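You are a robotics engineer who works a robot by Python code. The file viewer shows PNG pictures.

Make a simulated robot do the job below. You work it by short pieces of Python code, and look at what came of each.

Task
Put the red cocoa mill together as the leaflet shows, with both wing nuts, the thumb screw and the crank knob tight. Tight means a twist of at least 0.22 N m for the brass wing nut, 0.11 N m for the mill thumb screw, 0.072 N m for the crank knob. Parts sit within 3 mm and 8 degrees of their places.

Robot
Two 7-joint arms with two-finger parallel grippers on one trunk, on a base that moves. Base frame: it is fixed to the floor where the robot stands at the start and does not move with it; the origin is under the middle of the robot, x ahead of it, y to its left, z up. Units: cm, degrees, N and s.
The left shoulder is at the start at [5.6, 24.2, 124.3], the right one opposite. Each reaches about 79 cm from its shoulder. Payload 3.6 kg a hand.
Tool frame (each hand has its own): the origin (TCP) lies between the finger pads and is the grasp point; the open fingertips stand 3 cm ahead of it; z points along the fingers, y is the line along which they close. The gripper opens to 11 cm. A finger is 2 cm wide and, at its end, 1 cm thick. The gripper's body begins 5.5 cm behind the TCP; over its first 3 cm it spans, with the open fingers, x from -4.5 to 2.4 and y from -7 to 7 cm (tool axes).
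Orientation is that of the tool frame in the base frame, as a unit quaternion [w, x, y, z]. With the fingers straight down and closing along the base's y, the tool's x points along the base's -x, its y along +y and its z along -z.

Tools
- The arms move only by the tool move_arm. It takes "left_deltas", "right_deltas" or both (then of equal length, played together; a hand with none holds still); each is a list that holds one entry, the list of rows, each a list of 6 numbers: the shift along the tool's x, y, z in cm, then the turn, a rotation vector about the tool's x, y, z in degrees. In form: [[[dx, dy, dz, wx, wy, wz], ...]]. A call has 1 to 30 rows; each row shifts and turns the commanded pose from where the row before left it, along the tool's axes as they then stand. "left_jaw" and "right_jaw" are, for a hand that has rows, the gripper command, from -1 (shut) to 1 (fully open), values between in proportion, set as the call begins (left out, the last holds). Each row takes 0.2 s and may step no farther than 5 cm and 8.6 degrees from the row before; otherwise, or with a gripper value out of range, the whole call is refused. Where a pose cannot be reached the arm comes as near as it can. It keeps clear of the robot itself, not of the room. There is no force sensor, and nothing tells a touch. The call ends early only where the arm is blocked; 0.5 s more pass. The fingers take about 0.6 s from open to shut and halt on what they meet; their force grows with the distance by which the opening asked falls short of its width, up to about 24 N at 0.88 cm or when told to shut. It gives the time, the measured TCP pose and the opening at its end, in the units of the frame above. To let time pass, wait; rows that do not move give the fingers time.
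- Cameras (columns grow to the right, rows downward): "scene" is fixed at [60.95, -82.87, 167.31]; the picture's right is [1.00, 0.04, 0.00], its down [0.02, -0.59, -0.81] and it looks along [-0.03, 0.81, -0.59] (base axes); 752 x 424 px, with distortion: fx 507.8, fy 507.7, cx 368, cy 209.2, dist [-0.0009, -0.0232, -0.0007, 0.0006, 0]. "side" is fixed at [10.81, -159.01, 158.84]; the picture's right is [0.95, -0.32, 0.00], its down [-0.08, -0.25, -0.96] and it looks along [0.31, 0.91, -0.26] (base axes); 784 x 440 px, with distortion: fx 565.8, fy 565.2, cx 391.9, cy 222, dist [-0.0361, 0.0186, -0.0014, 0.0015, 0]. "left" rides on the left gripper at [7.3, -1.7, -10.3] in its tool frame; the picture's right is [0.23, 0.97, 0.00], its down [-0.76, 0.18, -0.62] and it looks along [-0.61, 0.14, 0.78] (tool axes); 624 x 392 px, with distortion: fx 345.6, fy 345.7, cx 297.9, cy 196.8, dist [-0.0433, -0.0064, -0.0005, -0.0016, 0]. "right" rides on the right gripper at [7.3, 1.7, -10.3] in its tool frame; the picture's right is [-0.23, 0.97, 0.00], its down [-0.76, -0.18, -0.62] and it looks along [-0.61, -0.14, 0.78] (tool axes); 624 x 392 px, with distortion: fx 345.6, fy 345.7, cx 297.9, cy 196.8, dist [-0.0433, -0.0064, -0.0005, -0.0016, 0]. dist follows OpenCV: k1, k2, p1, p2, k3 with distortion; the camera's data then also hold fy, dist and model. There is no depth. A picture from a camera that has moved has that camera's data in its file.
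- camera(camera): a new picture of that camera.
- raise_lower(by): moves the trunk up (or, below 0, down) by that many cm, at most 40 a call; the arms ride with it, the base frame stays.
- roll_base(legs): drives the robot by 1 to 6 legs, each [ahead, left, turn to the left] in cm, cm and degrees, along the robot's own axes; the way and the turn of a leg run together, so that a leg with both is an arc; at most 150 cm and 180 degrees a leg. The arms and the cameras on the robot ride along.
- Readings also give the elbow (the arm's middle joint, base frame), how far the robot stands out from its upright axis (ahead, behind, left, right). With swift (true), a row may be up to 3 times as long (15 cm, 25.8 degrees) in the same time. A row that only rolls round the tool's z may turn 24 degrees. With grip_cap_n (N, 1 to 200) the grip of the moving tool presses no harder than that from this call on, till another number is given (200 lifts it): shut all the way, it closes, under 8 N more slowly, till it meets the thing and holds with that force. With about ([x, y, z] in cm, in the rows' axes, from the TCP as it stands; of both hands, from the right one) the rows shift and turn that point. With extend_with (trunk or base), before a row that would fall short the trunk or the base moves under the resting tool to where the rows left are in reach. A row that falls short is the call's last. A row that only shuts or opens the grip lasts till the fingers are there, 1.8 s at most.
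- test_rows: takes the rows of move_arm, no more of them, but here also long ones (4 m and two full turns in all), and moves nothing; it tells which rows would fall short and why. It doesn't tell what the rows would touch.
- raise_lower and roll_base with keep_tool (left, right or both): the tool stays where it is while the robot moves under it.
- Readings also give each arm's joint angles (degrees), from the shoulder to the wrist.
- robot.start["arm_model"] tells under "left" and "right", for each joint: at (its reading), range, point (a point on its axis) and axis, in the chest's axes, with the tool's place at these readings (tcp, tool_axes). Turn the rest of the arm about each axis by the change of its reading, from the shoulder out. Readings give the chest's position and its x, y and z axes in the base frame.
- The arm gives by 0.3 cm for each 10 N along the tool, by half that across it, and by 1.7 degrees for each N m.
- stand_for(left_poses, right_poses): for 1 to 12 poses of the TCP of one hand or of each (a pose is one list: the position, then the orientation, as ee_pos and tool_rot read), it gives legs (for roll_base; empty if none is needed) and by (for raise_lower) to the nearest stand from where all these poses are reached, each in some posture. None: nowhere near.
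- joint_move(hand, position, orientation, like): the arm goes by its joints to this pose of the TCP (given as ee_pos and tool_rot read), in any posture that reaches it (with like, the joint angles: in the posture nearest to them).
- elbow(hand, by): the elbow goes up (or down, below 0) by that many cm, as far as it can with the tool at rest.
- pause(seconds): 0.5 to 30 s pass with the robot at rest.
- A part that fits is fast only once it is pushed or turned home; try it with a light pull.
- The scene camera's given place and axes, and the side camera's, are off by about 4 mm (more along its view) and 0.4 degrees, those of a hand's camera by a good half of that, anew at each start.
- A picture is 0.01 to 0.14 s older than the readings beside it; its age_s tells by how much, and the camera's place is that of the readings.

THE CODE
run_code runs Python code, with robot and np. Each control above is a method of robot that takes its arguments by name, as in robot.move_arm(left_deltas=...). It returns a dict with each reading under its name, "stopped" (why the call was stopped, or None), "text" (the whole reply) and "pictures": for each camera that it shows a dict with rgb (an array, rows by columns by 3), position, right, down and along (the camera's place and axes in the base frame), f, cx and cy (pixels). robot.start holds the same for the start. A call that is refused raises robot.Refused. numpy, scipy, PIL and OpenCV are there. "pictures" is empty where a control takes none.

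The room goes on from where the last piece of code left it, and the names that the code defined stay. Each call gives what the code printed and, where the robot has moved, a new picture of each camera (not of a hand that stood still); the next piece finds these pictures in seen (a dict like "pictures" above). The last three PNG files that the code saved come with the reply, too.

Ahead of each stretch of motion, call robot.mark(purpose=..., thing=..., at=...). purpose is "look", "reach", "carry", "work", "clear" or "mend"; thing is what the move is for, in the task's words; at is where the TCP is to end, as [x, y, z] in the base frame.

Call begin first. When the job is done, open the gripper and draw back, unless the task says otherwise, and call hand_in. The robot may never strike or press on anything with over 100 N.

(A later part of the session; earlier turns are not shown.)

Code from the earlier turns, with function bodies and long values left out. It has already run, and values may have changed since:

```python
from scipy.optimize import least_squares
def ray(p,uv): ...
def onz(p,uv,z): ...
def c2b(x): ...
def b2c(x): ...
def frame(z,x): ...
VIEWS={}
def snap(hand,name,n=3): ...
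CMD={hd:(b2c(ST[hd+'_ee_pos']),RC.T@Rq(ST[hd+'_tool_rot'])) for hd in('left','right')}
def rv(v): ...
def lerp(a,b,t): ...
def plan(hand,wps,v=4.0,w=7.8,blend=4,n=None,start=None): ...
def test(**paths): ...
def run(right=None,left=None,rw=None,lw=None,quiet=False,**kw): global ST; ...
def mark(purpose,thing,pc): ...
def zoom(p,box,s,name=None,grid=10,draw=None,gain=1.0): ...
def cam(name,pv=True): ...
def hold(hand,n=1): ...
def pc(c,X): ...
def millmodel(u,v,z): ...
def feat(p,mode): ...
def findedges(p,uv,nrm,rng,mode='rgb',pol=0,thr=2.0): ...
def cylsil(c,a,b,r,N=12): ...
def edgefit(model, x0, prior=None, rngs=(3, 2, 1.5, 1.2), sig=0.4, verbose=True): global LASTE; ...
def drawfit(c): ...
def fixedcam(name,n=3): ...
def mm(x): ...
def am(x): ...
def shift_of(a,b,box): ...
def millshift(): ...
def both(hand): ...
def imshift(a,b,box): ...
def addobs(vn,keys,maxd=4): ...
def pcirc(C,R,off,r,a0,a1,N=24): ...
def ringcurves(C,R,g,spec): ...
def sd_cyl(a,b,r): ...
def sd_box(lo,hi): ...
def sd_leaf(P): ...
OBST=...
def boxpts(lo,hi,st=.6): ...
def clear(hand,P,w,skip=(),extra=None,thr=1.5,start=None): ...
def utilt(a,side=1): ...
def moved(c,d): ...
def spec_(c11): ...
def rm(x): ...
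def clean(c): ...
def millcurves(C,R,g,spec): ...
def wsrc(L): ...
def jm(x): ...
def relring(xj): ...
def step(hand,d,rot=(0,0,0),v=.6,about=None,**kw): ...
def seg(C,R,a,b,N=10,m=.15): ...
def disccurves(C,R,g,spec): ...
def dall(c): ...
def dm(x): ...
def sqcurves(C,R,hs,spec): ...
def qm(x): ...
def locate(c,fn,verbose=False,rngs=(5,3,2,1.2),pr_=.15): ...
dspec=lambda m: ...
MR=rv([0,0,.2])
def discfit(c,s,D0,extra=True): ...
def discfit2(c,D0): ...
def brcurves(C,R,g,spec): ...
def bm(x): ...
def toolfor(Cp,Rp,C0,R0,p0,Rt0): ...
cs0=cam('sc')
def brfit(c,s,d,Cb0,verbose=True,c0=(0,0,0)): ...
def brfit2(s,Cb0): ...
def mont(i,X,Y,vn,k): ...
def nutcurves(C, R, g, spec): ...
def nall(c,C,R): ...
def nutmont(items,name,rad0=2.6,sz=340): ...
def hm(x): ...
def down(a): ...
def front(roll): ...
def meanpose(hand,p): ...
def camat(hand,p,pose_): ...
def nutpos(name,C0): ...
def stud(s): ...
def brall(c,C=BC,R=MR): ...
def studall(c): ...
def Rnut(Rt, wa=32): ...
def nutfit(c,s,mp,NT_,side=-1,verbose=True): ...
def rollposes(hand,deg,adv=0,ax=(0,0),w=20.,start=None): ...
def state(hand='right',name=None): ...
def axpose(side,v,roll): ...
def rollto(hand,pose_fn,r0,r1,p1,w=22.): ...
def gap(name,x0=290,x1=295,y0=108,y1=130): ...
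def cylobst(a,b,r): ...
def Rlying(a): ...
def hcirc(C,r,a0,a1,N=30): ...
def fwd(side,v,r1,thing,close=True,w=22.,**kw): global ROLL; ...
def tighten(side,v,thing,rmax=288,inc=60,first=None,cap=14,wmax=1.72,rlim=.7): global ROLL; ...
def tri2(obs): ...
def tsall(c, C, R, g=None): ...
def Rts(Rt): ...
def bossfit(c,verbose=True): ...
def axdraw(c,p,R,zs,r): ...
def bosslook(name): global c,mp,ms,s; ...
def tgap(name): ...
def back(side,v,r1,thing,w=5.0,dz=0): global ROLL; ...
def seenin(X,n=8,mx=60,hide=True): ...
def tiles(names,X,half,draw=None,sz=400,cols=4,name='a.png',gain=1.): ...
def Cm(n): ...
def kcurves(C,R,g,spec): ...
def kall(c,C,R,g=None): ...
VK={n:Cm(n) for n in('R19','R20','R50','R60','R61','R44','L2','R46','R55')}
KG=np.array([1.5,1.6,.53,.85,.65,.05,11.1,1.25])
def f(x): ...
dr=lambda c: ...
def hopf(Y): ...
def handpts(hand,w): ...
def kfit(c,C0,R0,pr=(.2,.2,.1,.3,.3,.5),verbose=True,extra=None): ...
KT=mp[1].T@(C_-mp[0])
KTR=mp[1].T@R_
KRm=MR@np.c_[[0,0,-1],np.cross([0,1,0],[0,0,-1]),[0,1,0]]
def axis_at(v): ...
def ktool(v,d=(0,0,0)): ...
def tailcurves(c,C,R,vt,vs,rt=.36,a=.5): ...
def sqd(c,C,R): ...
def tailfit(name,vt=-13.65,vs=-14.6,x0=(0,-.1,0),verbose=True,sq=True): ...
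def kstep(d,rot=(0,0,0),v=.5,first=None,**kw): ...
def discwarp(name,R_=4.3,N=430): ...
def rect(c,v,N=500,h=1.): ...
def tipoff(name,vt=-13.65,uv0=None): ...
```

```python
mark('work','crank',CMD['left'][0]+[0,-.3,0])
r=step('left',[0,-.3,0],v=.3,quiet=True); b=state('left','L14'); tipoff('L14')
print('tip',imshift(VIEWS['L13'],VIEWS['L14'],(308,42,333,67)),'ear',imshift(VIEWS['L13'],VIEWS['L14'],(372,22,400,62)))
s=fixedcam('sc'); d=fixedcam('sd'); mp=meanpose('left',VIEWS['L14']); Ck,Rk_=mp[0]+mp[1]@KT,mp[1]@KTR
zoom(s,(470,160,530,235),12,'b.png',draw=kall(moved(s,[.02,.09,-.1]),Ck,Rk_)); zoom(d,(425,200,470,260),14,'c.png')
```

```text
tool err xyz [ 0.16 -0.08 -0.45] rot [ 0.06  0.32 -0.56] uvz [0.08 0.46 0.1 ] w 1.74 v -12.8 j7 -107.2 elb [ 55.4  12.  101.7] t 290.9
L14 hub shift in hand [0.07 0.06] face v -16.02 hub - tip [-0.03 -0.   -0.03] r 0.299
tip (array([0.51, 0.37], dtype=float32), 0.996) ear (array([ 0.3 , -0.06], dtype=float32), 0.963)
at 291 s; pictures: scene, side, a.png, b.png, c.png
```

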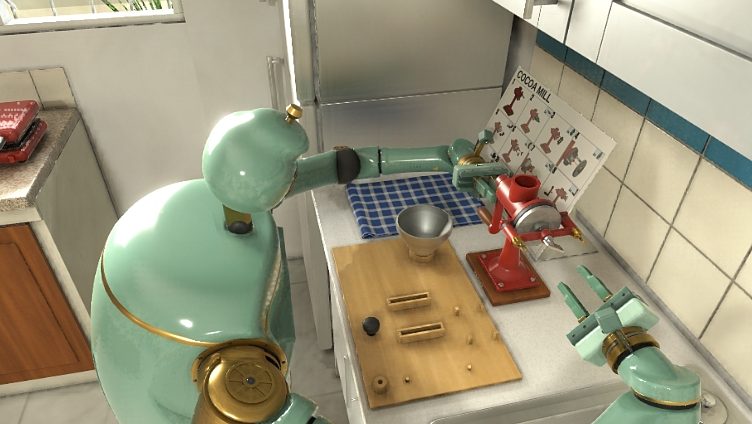

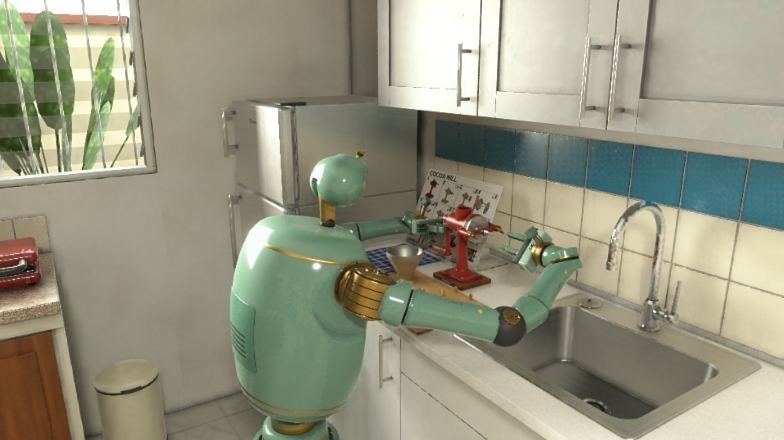

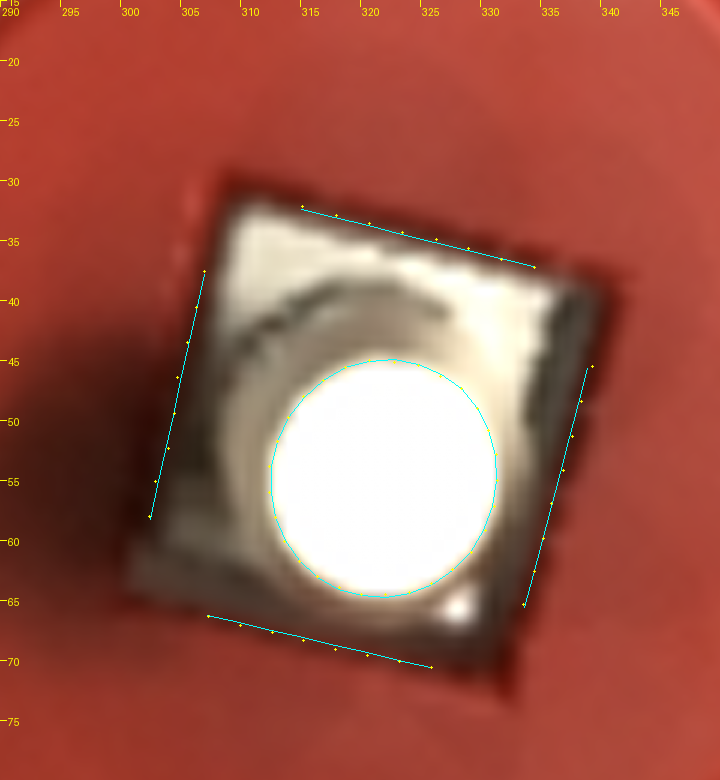

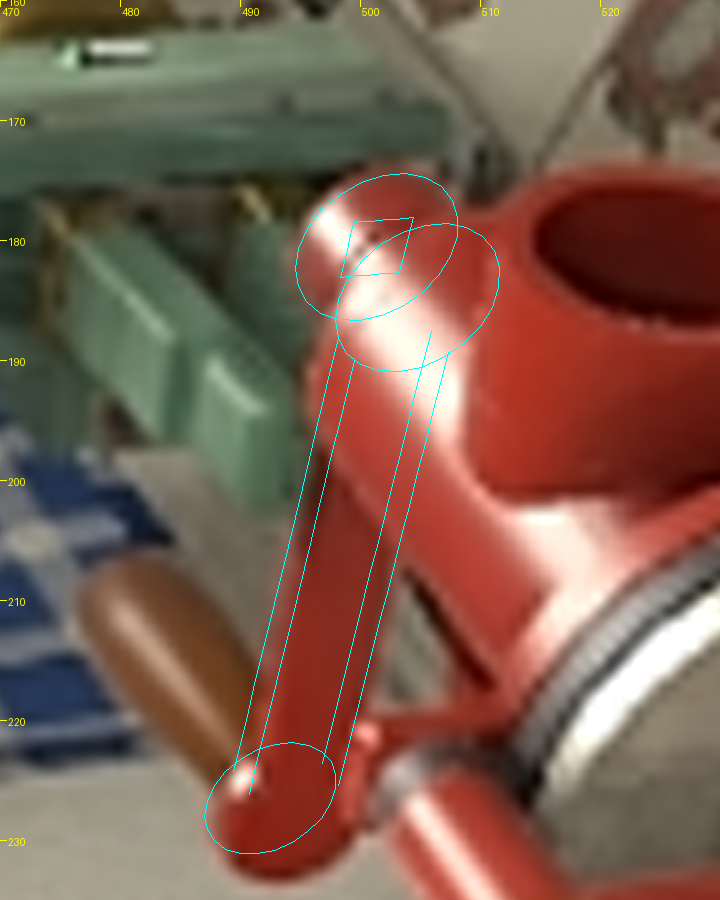

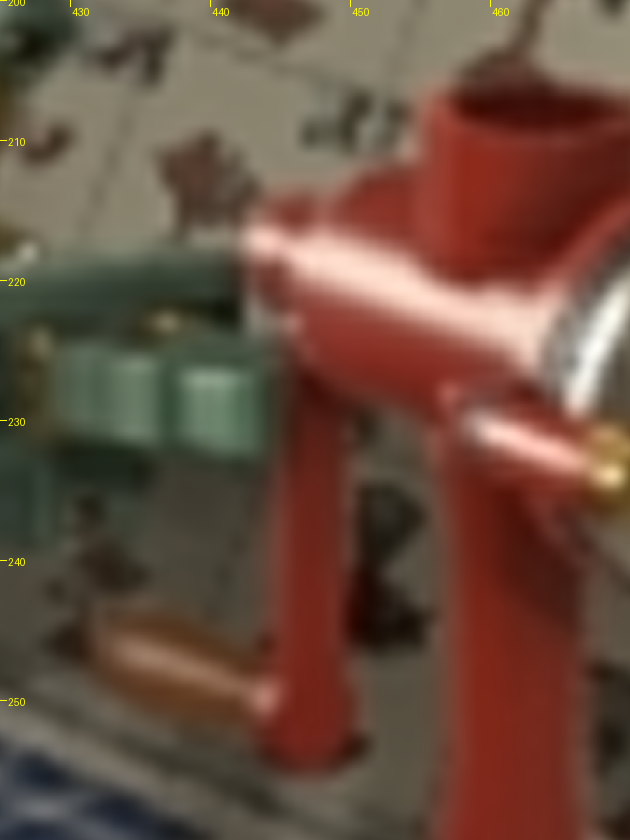

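```python
L_=seenin([52.8,-32.7,93.8]); print([(a,b) for a,b,_ in L_])
tiles([n for n in('R19','R20','R28','R29','R36','R37','R12','R2','L2','L7','R60','sc')],[52.8,-32.7,93.5],3.2,cols=4,gain=1.5)
zoom(VIEWS['L3'],(405,15,530,115),10,'b.png',gain=1.5)
```

```text
[(18.5, 'R29'), (18.5, 'R31'), (18.6, 'R30'), (19.4, 'L5'), (19.6, 'L6'), (21.1, 'R28'), (21.9, 'R32'), (22.4, 'L4'), (23.6, 'R3'), (23.6, 'L7'), (24.7, 'R19'), (35.2, 'R12'), (35.2, 'R13'), (35.2, 'R14'), (35.3, 'R15'), (35.3, 'R16'), (35.4, 'R18'), (35.4, 'R34'), (35.4, 'R35'), (35.5, 'R17'), (35.5, 'R26'), (35.5, 'R33'), (35.7, 'R27'), (40.2, 'L14'), (40.4, 'L13'), (41.1, 'L12'), (41.6, 'L11'), (41.9, 'L10'), (42.1, 'L9'), (43.4, 'L8'), (46.0, 'L1'), (56.7, 'R1'), (57.6, 'L0'), (68.2, 'R0'), (93.6, 'sc'), (160.1, 'sd')]
at 291 s; pictures: a.png, b.png
```

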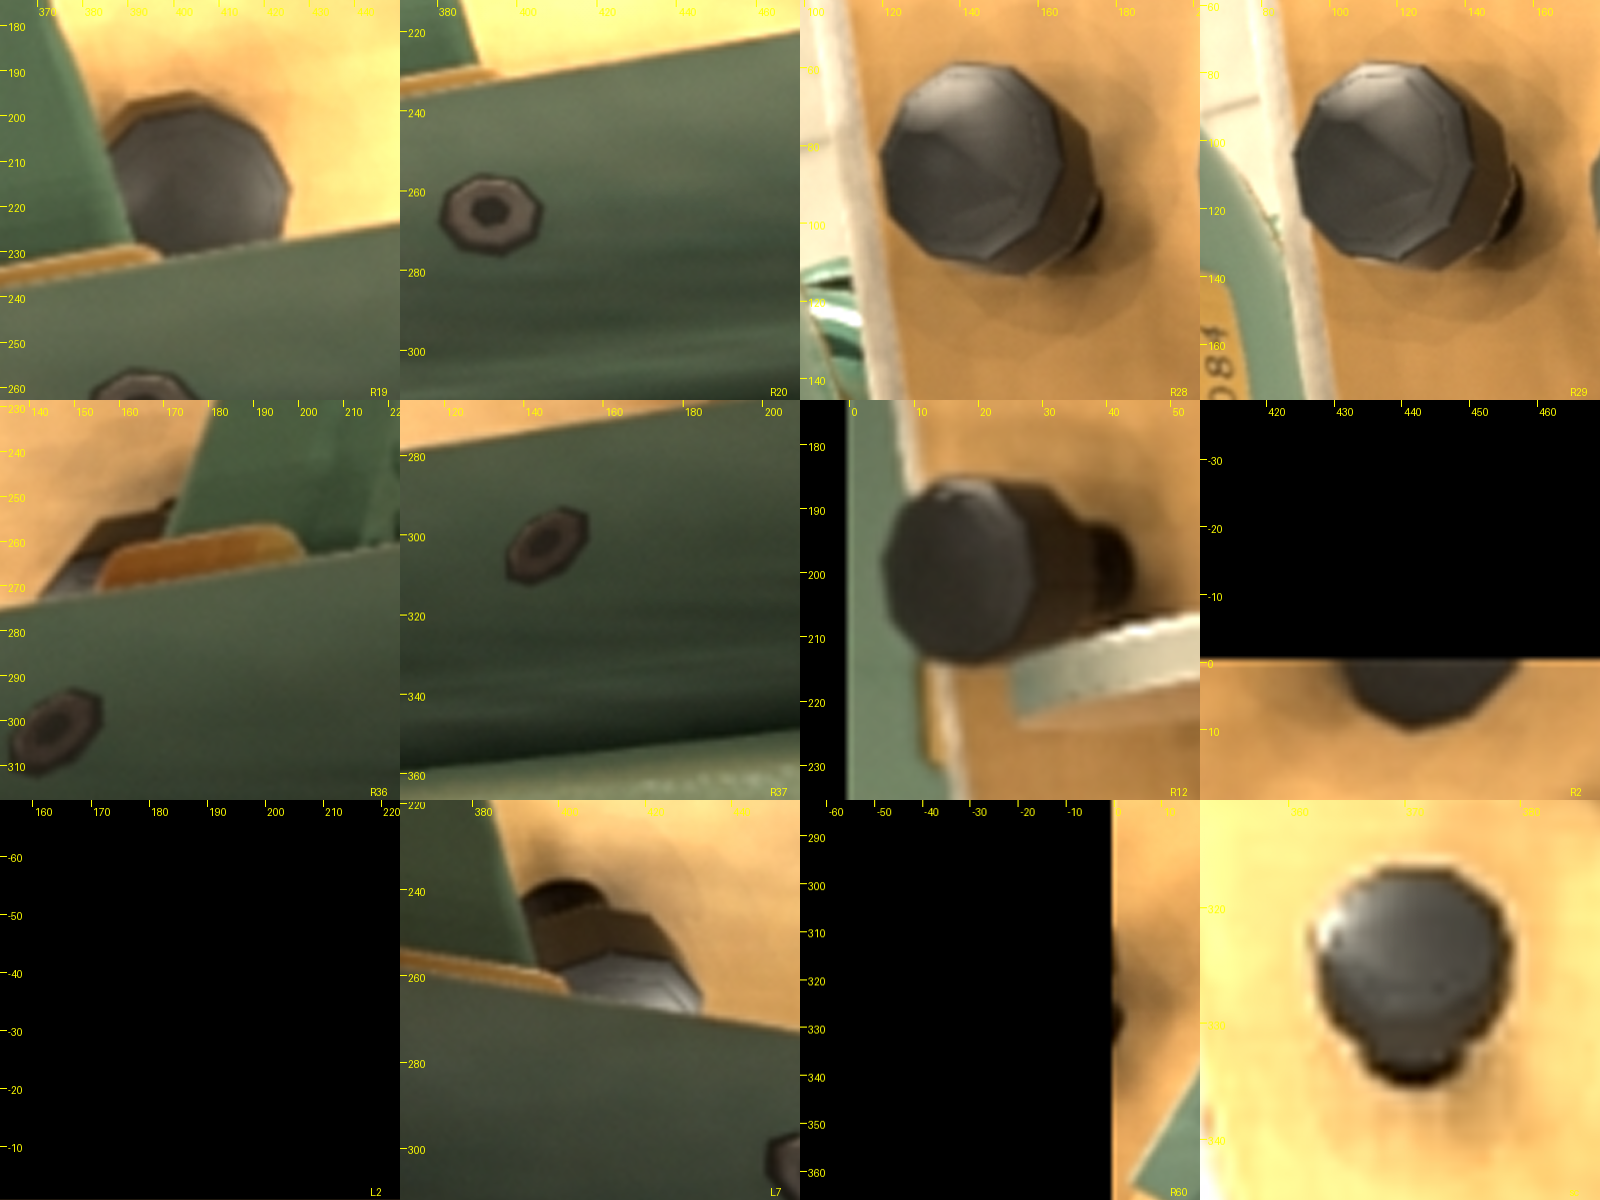

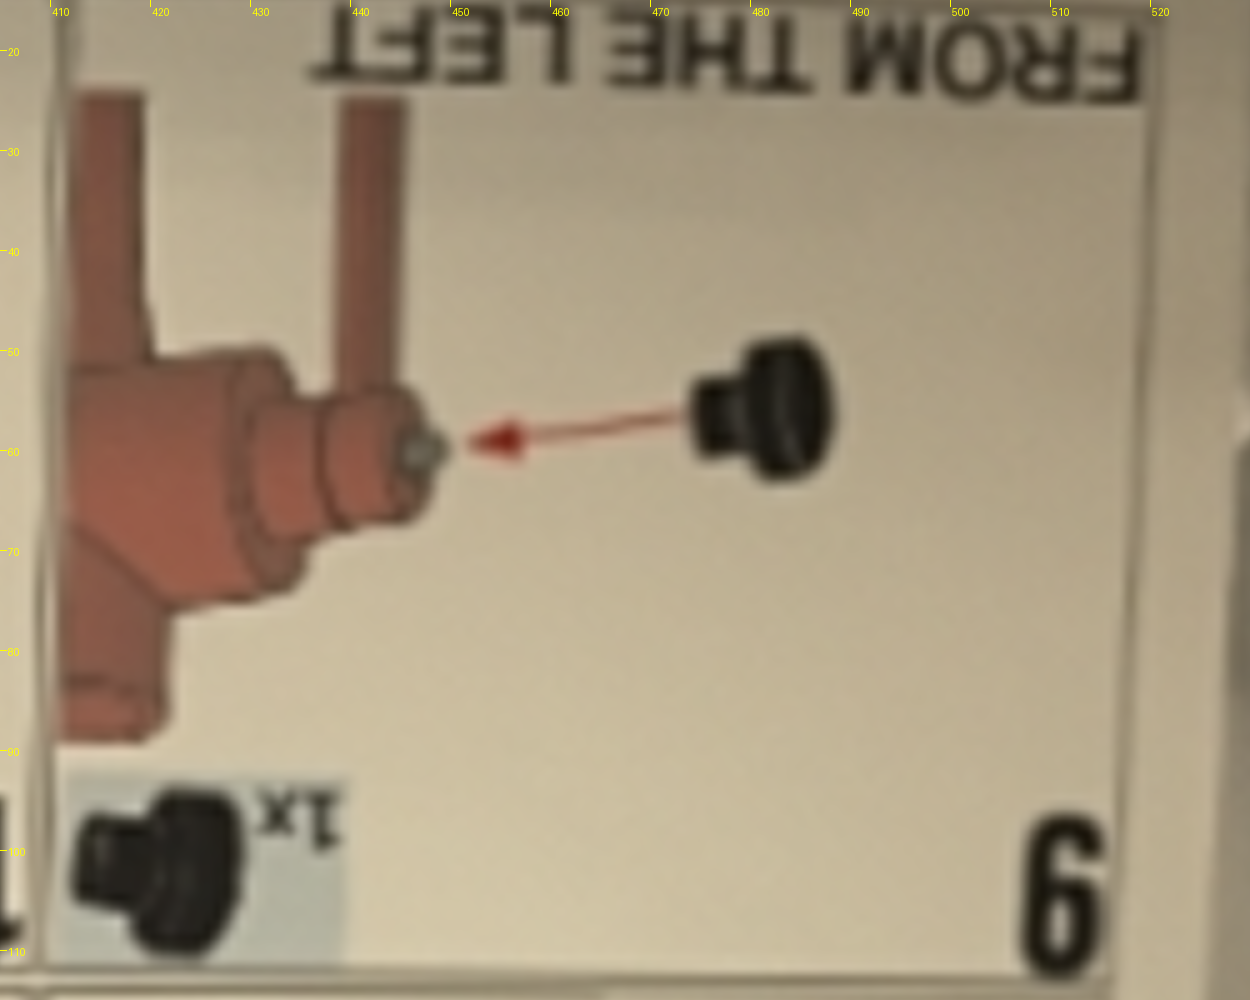

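```python
for n in('R28','R29','R12','L7','R19'): VK[n]=Cm(n)
def deca(C,R,g,z,ph): t=np.radians(ph+36*np.arange(11)); return np.array(C)+np.c_[g*np.cos(t),g*np.sin(t),np.full(11,z)]@R.T
def knall(c,C,R,g):
    Rr,zt,zb,rs,ph=g; t=np.linspace(0,2*np.pi,30)
    return [(pc(c,deca(C,R,Rr,zt,ph)),(0,255,255),'line'),(pc(c,deca(C,R,Rr,zb,ph)),(255,0,255),'line'),(pc(c,np.array(C)+np.c_[rs*np.cos(t),rs*np.sin(t),0*t]@R.T),(255,255,0),'line')]
# corner picks (tile px -> image px)
def t2i(n,X,half,xy,sz=400):
    c=cam(n); uv=pc(c,np.array(X,float)[None])[0]; dep=(c2b(X)-c['position'])@c['along']; h=c['f']*half/dep; return uv-h+np.array(xy)*2*h/sz
X0=[52.8,-32.7,93.5]
top28=[(80,161),(98,102),(155,62),(204,69),(248,110),(263,168),(242,223),(198,257),(143,254),(98,217)]
top29=[(93,157),(112,99),(169,60),(222,66),(263,107),(277,166),(256,225),(204,259),(148,258),(106,216)]
P28=np.array([t2i('R28',X0,3.2,a) for a in top28]); P29=np.array([t2i('R29',X0,3.2,a) for a in top29])
b28=np.array([t2i('R28',X0,3.2,a) for a in[(288,128),(302,188),(277,243),(226,275)]])
def f(x):
    C=[x[0],x[1],91.85]; o=[]
    for n,Pp in(('R28',P28),('R29',P29)):
        q=pc(VK[n],deca(C,np.eye(3),x[2],x[3],x[4])); o+= [(q[np.argmin(np.linalg.norm(q-a,axis=1))]-a) for a in Pp]
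    q=pc(VK['R28'],deca(C,np.eye(3),x[2],x[5],x[4])); o+= [(q[np.argmin(np.linalg.norm(q-a,axis=1))]-a) for a in b28]
    q=pc(cs0,deca(C,np.eye(3),x[2],x[3],x[4])); o.append(2*np.array([(q[:,0].min()+q[:,0].max())/2-370.7,q[:,1].min()-316.3]))
    return np.concatenate(o)
best=min([least_squares(f,[52.8,-32.7,1.6,2.5,p_,1.3]) for p_ in(0,9,18,27)],key=lambda s_:s_.cost); print(best.x,best.cost); x=best.x
NC=np.array([x[0],x[1],91.85]); NGk=[x[2],x[3],x[5],.95,x[4]]
tiles([VK[n] for n in('R28','R29','R12','L7','R19')]+[cs0],X0,3.2,cols=3,gain=1.5,draw=lambda c:knall(c,NC,np.eye(3),NGk))
```

```text
[ 53.01 -32.31   1.59   2.41  20.63   1.41] 23.031348236796667
at 291 s; pictures: a.png
```

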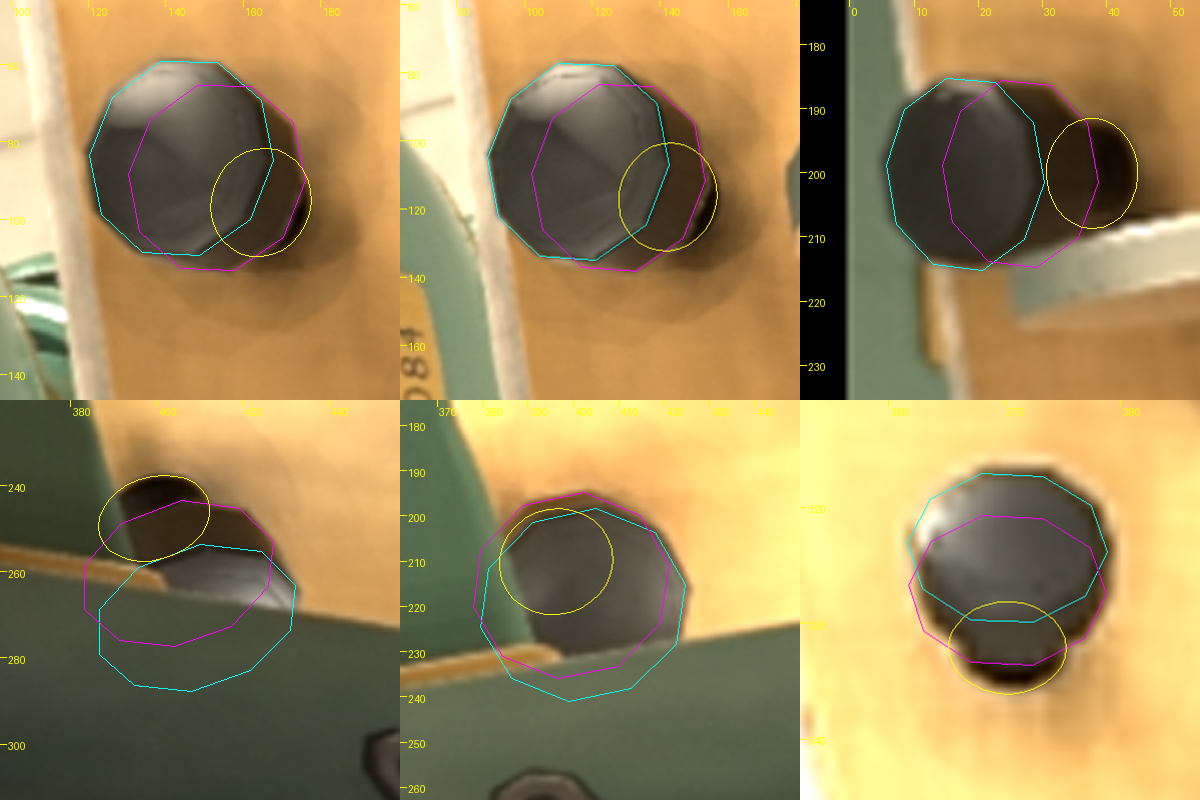

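```python
def backp(roll): return MR@frame([0,-1,0],[0,0,1])@rv([0,0,roll])
OBST['crankon']=cylobst([84.3,-15.5,110.1],[83.7,-15.5,99],1.1); OBST['hubk']=cylobst([84.3,-16,110.1],[84.3,-14.4,110.1],1.5); OBST['handleon']=cylobst([83.7,-15.5,99],[83.7,-7.2,99],1.3)
Rkn=down(20.6); Gkn=np.array([NC[0],NC[1],95.75]); A=CMD['left']; B=(Gkn+[0,0,3.2],Rkn)
wps=[(A[0]+[0,5,.3],A[1]),(np.array([72,-10,113.]),lerp(A,B,.4)[1]),(Gkn+[1,2,12],lerp(A,B,.95)[1]),(Gkn+[0,0,7],Rkn),B]
P=plan('left',wps,blend=4); print(len(P)); test(left=P); clear('left',P,4.6,thr=2.5); clear('left',[(Gkn,Rkn)],4.6,thr=3,start=B)
mark('clear','crank',wps[0][0])
r=run(left=hold('left',1)+P[:2],lw=4.6,quiet=True) if False else None
print([np.round(p[0],1).tolist() for p in P[:4]])
```

```text
22
{'left': 22} every row is in reach
clear {('finger', 'barrel'): (2.23, 0.0), ('finger', 'boss'): (2.15, 0.0), ('finger', 'crankon'): (1.04, 0.0), ('finger', 'hubk'): (1.98, 0.5), ('body', 'handleon'): (0.57, 0.0), ('finger', 'tail'): (2.46, 3.0), ('wrist', 'head'): (2.17, 18.5), ('finger', 'knob'): (1.32, 21.5)}
clear {('finger', 'board'): (0.9, 0.5), ('finger', 'discslot'): (2.37, 0.5), ('finger', 'knob'): (0.41, 0.0), ('wrist', 'head'): (2.77, 0.0), ('finger', 'counter'): (1.7, 0.5)}
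[[83.9, -11.7, 106.0], [83.4, -9.0, 106.5], [81.7, -8.6, 107.5], [80.1, -8.8, 108.4]]
at 291 s; pictures: scene, side
```

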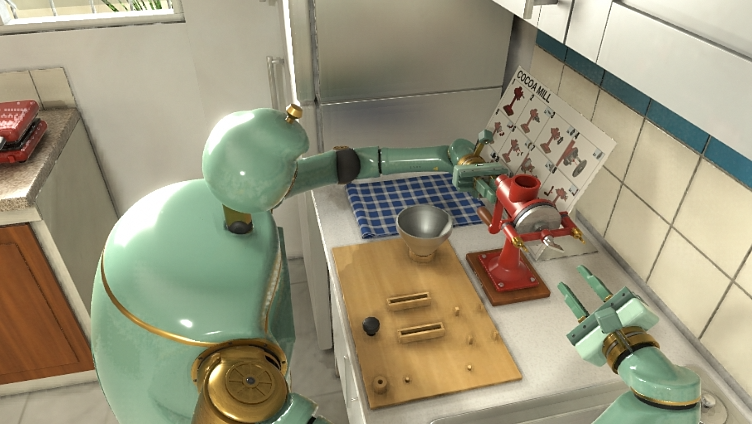

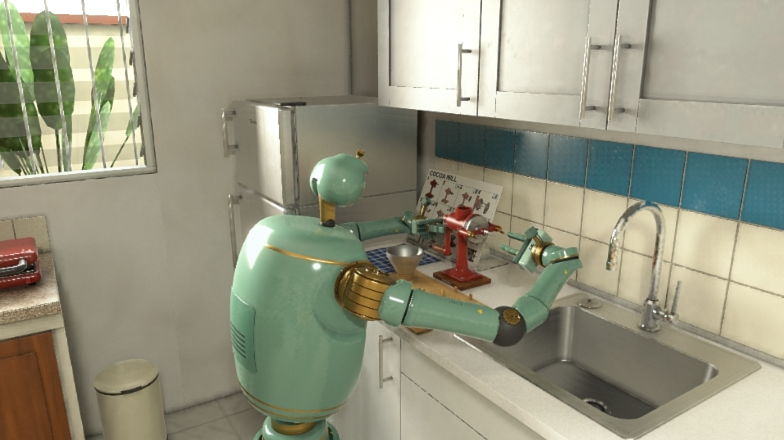

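```python
mark('clear','crank',CMD['left'][0]+[0,.4,0])
r=run(left=hold('left',1)+[(CMD['left'][0]+[0,.4,0],CMD['left'][1])],lw=4.6,quiet=True); state('left','L15')
zoom(VIEWS['L15'],(250,0,400,130),7,'b.png',gain=1.3)
s=fixedcam('sc'); d=fixedcam('sd'); ms=moved(s,[.02,.09,-.1]); Ck0=axis_at(-16.0)
zoom(s,(470,160,530,240),11,'a.png',draw=kall(ms,Ck0,KRm)); zoom(d,(425,200,470,260),14,'c.png',draw=kall(d,Ck0,KRm))
```

```text
tool err xyz [ 0.16 -0.11  0.13] rot [ 0.11 -0.1  -0.54] uvz [ 0.12 -0.11  0.17] w 4.57 v -12.97 j7 -107.1 elb [ 55.2  12.  101.8] t 291.9
at 292 s; pictures: scene, left, side, b.png, a.png, c.png
```

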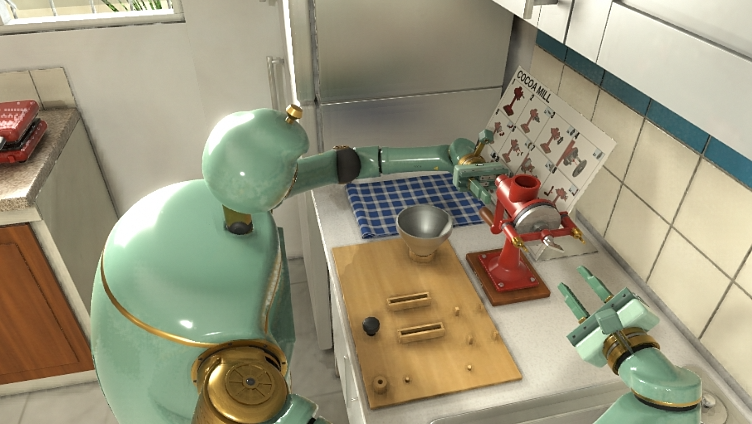

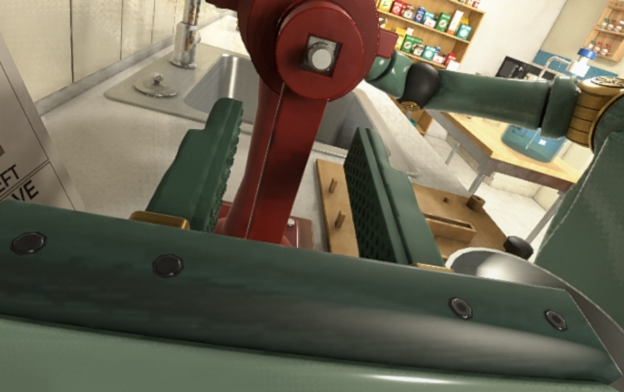

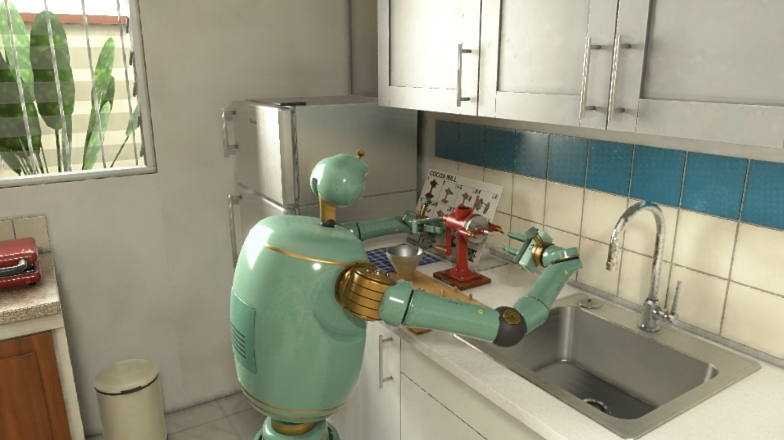

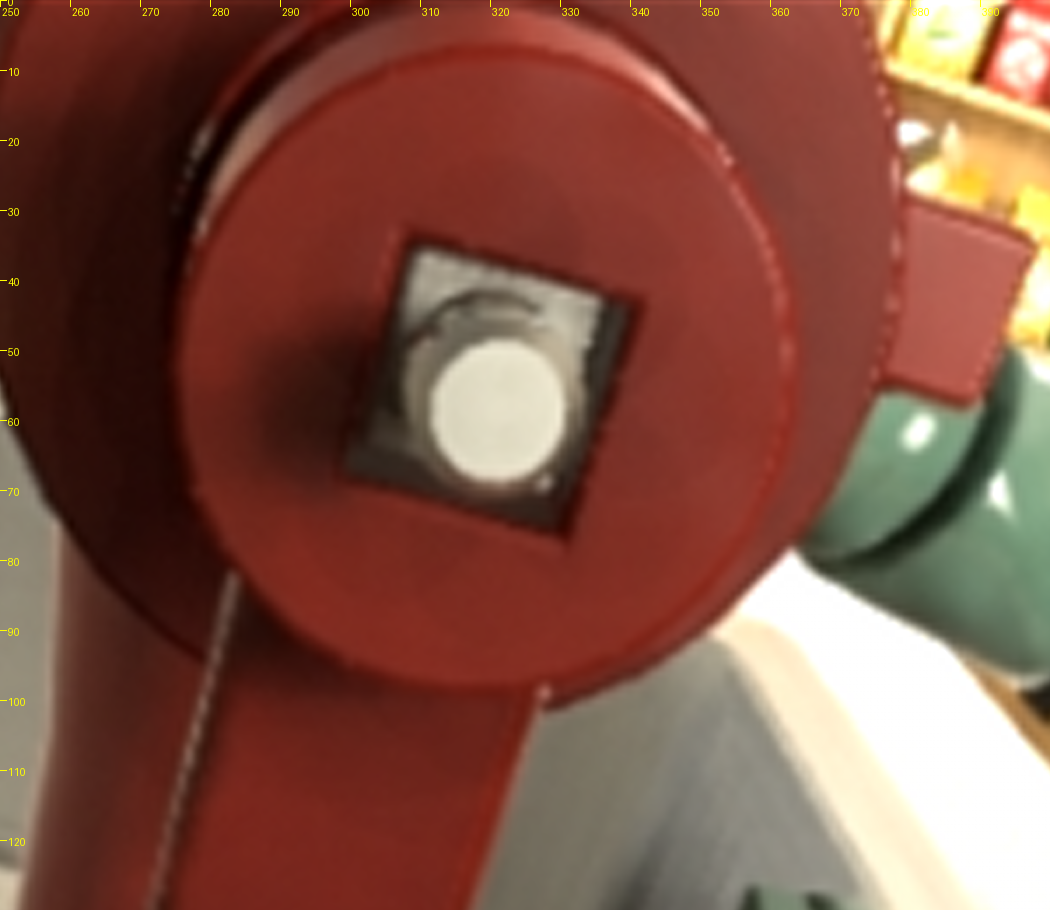

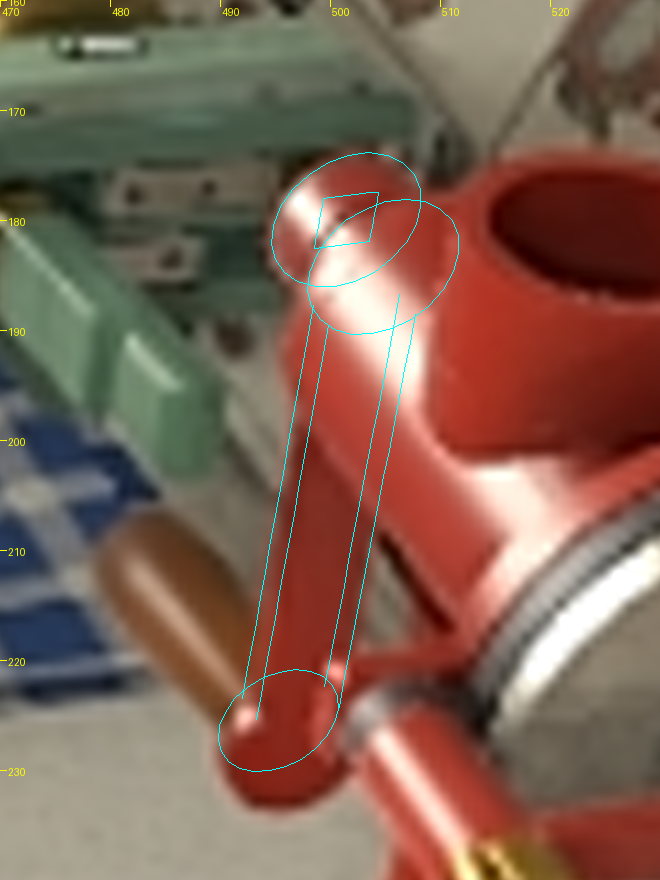

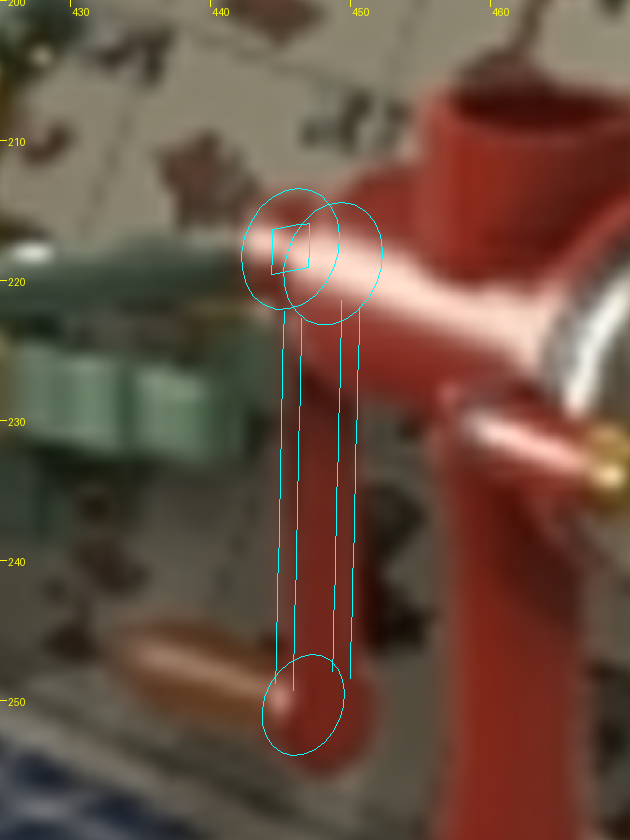

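```python
A=CMD['left']
wps=[(A[0]+[0,4.6,.3],A[1]),(np.array([72,-10,113.]),lerp(A,B,.4)[1]),(Gkn+[2.5,2,10.5],lerp(A,B,.95)[1]),(Gkn+[0,0,6.5],Rkn),B]
P=plan('left',wps,blend=4); print(len(P)); test(left=P); clear('left',P,4.6,thr=2.5)
mark('reach','crank knob',Gkn)
r=run(left=P); state('left','L16'); c=Cm('L16'); VK['L16']=c
zoom(c,(220,40,380,190),6,'a.png',draw=knall(c,NC,np.eye(3),NGk),gain=1.5)
s=fixedcam('sc'); ms=moved(s,[.02,.09,-.1]); zoom(s,(470,160,530,240),11,'b.png',draw=kall(ms,Ck0,KRm))
```

```text
21
{'left': 21} every row is in reach
clear {('finger', 'boss'): (2.35, 0.0), ('finger', 'crankon'): (1.08, 0.0), ('finger', 'hubk'): (1.98, 0.5), ('body', 'handleon'): (0.58, 0.0), ('finger', 'tail'): (2.45, 3.0), ('finger', 'knob'): (1.32, 20.5)}
left t 296.5 tcp [ 53.13 -32.19  99.14] err [0.13 0.11 0.19] [-0.02  0.34 -0.57] w 4.57 q [128.5, 10.2, -91.8, 121.8, -96.3, 95.4, 100.8] elb [ 60.17  -4.45 122.36]
tool err xyz [ 0.09  0.04 -0.17] rot [ 0.07 -0.32  0.53] uvz [ 0.1  -0.01  0.17] w 4.57 v -32.31 j7 100.8 elb [ 60.2  -4.5 122.4] t 296.5
at 297 s; pictures: scene, left, side, a.png, b.png
```

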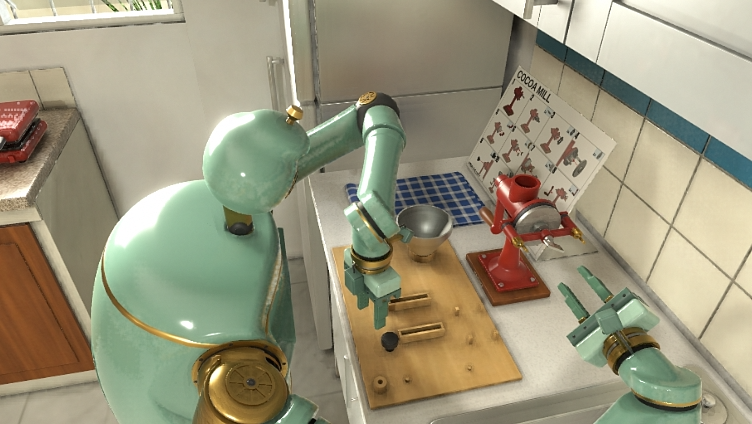

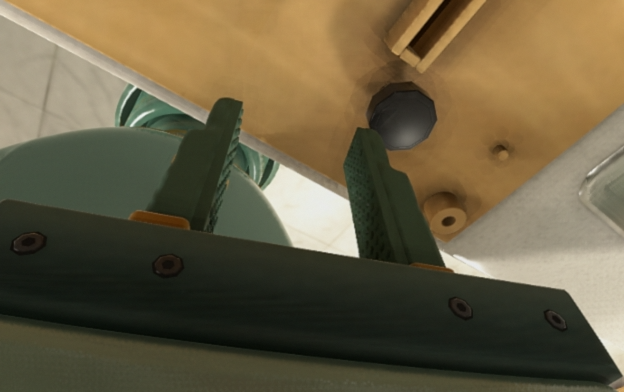

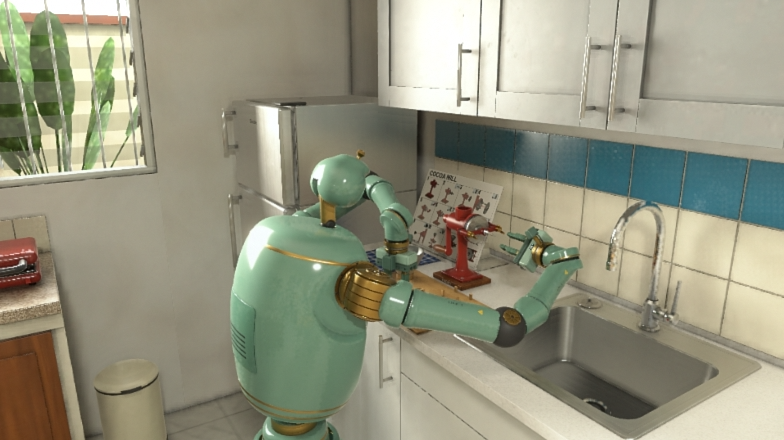

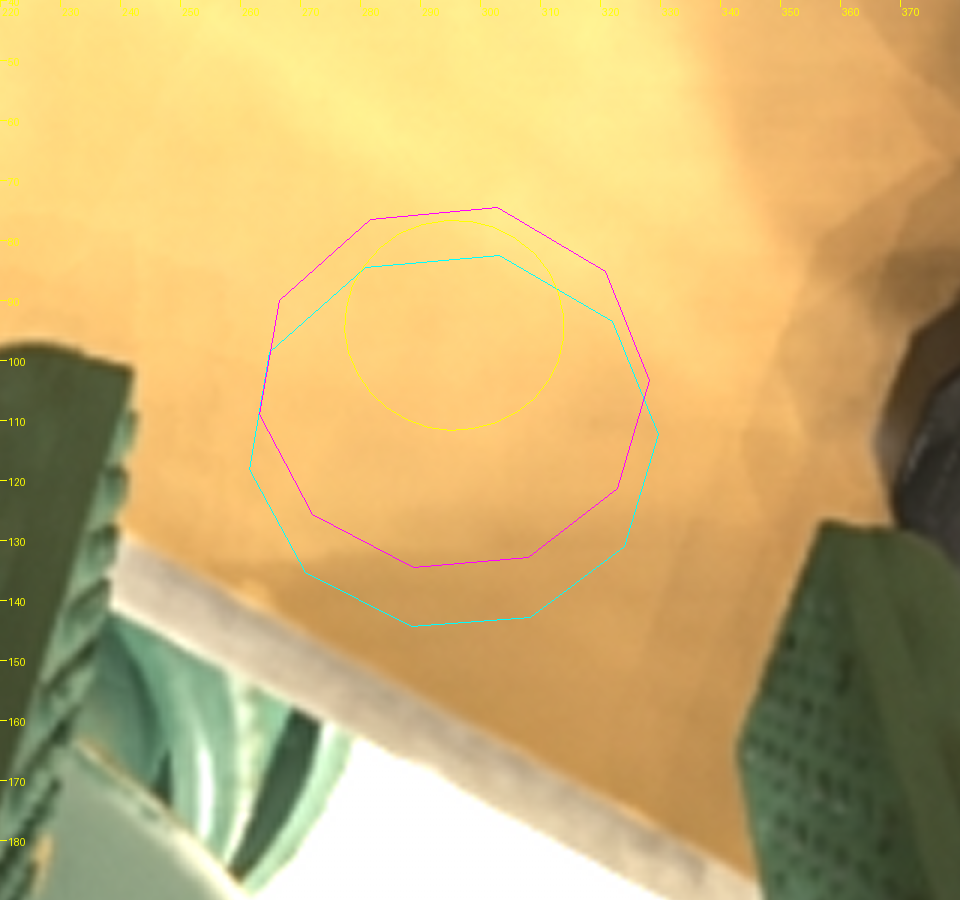

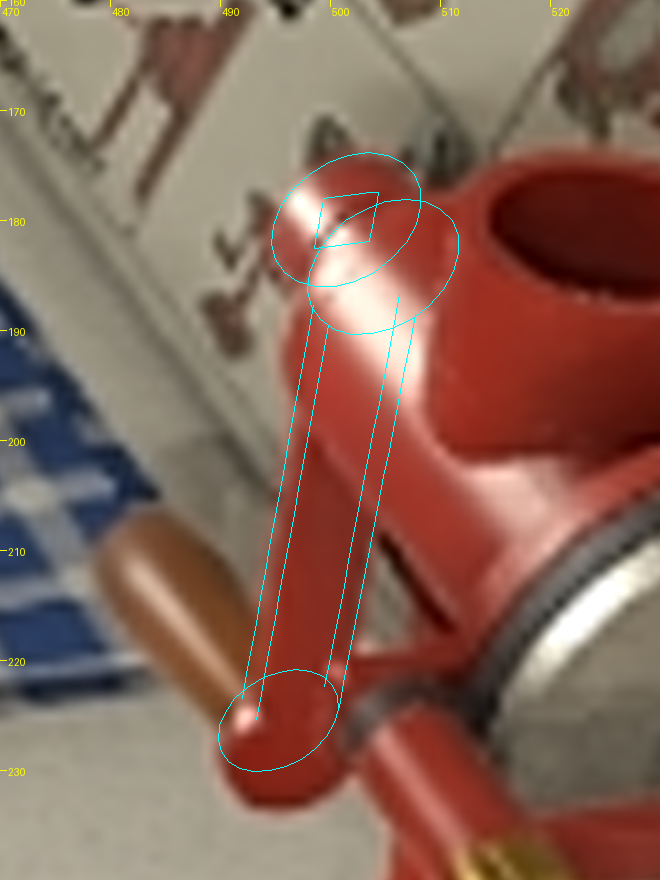

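```python
s=fixedcam('sc'); d=fixedcam('sd'); c=VK['L16']; snap('right','R100')
X=b2c(onz(c,(404,119),94.3)) if False else None
def onzc(c,uv,z): d_=ray(c,uv); o=c['position']; return b2c(o+d_*(z-o[2])/d_[2])
print(onzc(c,(404,119),94.3),onzc(s,(390,339),94.3))
X=onzc(c,(404,119),94.3); NC2=np.array([X[0],X[1],91.85])
zoom(c,(345,55,465,175),8,'a.png',gain=1.8); zoom(s,(365,315,415,365),16,'b.png',gain=1.3,draw=knall(s,NC2,np.eye(3),NGk)); zoom(d,(395,280,440,325),16,'c.png',gain=1.3)
```

```text
[ 55.68 -36.63  94.3 ] [ 55.69 -36.59  94.3 ]
at 297 s; pictures: a.png, b.png, c.png
```

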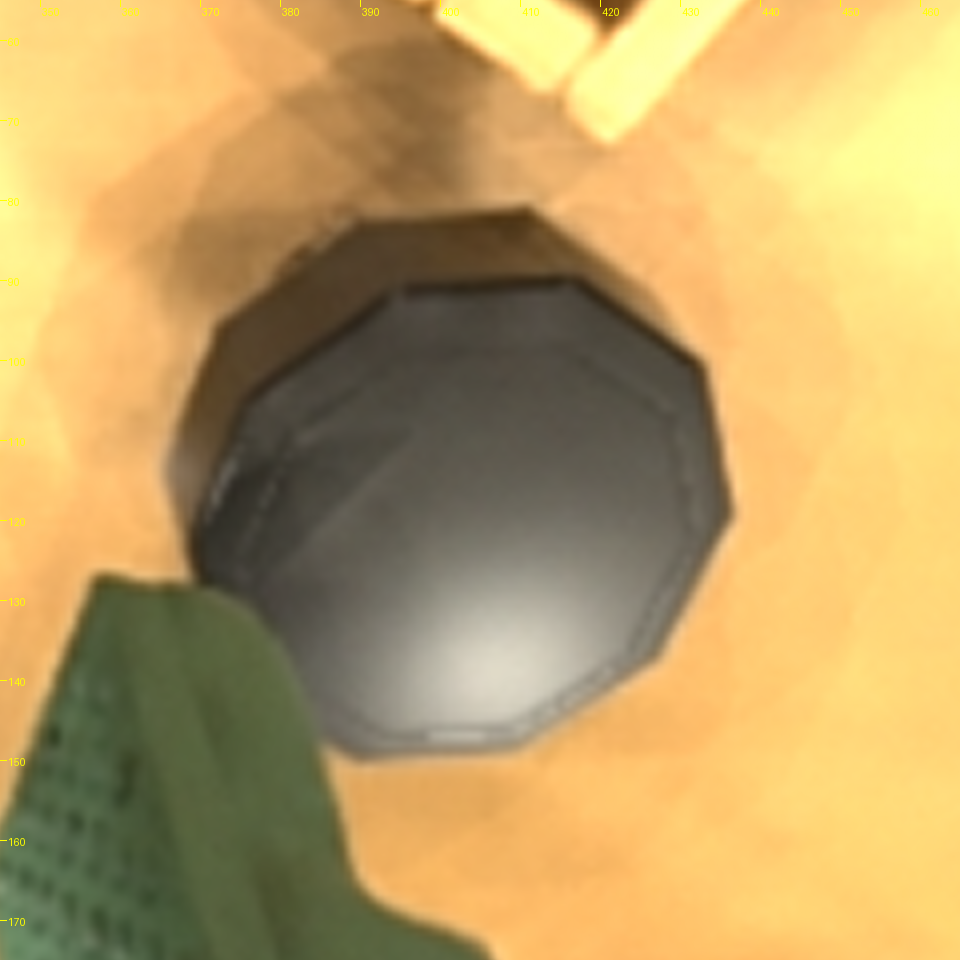

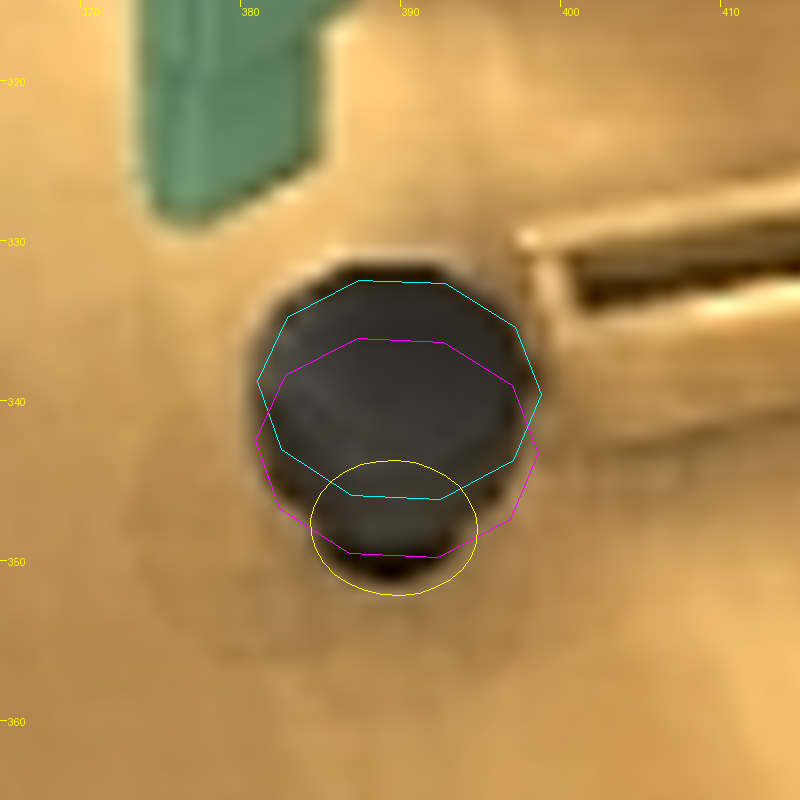

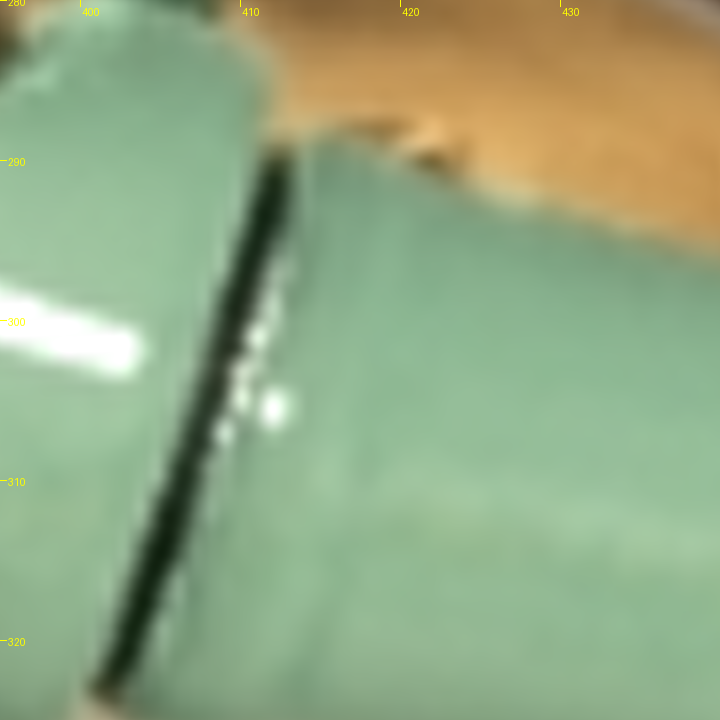

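```python
def knfit(c,C0,g,faces=range(10),R=np.eye(3),verbose=True,rngs=(4,3,2,1.5)):
    def f(x):
        C=np.array(C0)+R@[x[0],x[1],0]; V=deca(C,R,x[3],g[1],x[2]); return [(c,np.linspace(V[i]*.8+V[i+1]*.2,V[i]*.2+V[i+1]*.8,8),dict(src=c.get('src',c),mode='r',thr=1.)) for i in faces]
    x=edgefit(f,[0,0,g[4],g[0]],[.3,.3,5,.03],rngs=rngs,verbose=verbose); return np.array(C0)+R@[x[0],x[1],0],x[2],x[3]
tp=np.array([(394.5,91),(416.5,90),(433,100.5),(436.7,119),(427,137),(410,148.5),(390,149.7),(369,125),(376,104.5)])
def f(x):
    q=pc(c,deca([x[0],x[1],91.85],np.eye(3),x[3],NGk[1],x[2])); return np.concatenate([(q[np.argmin(np.linalg.norm(q-a,axis=1))]-a) for a in tp])
x=least_squares(f,[55.68,-36.63,20,1.6]).x; print(x)
NC=np.array([x[0]+.05,x[1]-.05,91.85]); NGk[4]=x[2]
OBST['knob']=cylobst([NC[0],NC[1],91.85],[NC[0],NC[1],94.6],1.6)
Rkn=down(x[2]); Gkn=np.array([NC[0],NC[1],95.75])+[-.08,-.02,-.15]
P=plan('left',[(Gkn+[0,0,3.2],Rkn),(Gkn+[0,0,2.0],Rkn)],v=2.2,blend=1); test(left=P); clear('left',P+[(Gkn,Rkn)],4.6,thr=2.5)
mark('reach','crank knob',Gkn)
r=run(left=P,quiet=True); b=state('left','L17'); c=Cm('L17')
zoom(c,(220,40,380,190),6,'a.png',draw=knall(c,[x[0],x[1],91.85],np.eye(3),NGk),gain=1.5)
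```

```text
[ 55.54 -36.68  20.65   1.59]
{'left': 5} every row is in reach
clear {('finger', 'knob'): (0.69, 4.5), ('finger', 'discslot'): (1.97, 5.5), ('finger', 'board'): (0.75, 5.5), ('finger', 'counter'): (1.55, 5.5)}
tool err xyz [ 0.    0.05 -0.08] rot [ 0.22 -0.33 -0.03] uvz [ 0.02 -0.05  0.08] w 4.57 v -36.8 j7 97.8 elb [ 60.6  -8.5 121.1] t 298.0
at 298 s; pictures: scene, left, side, a.png
```

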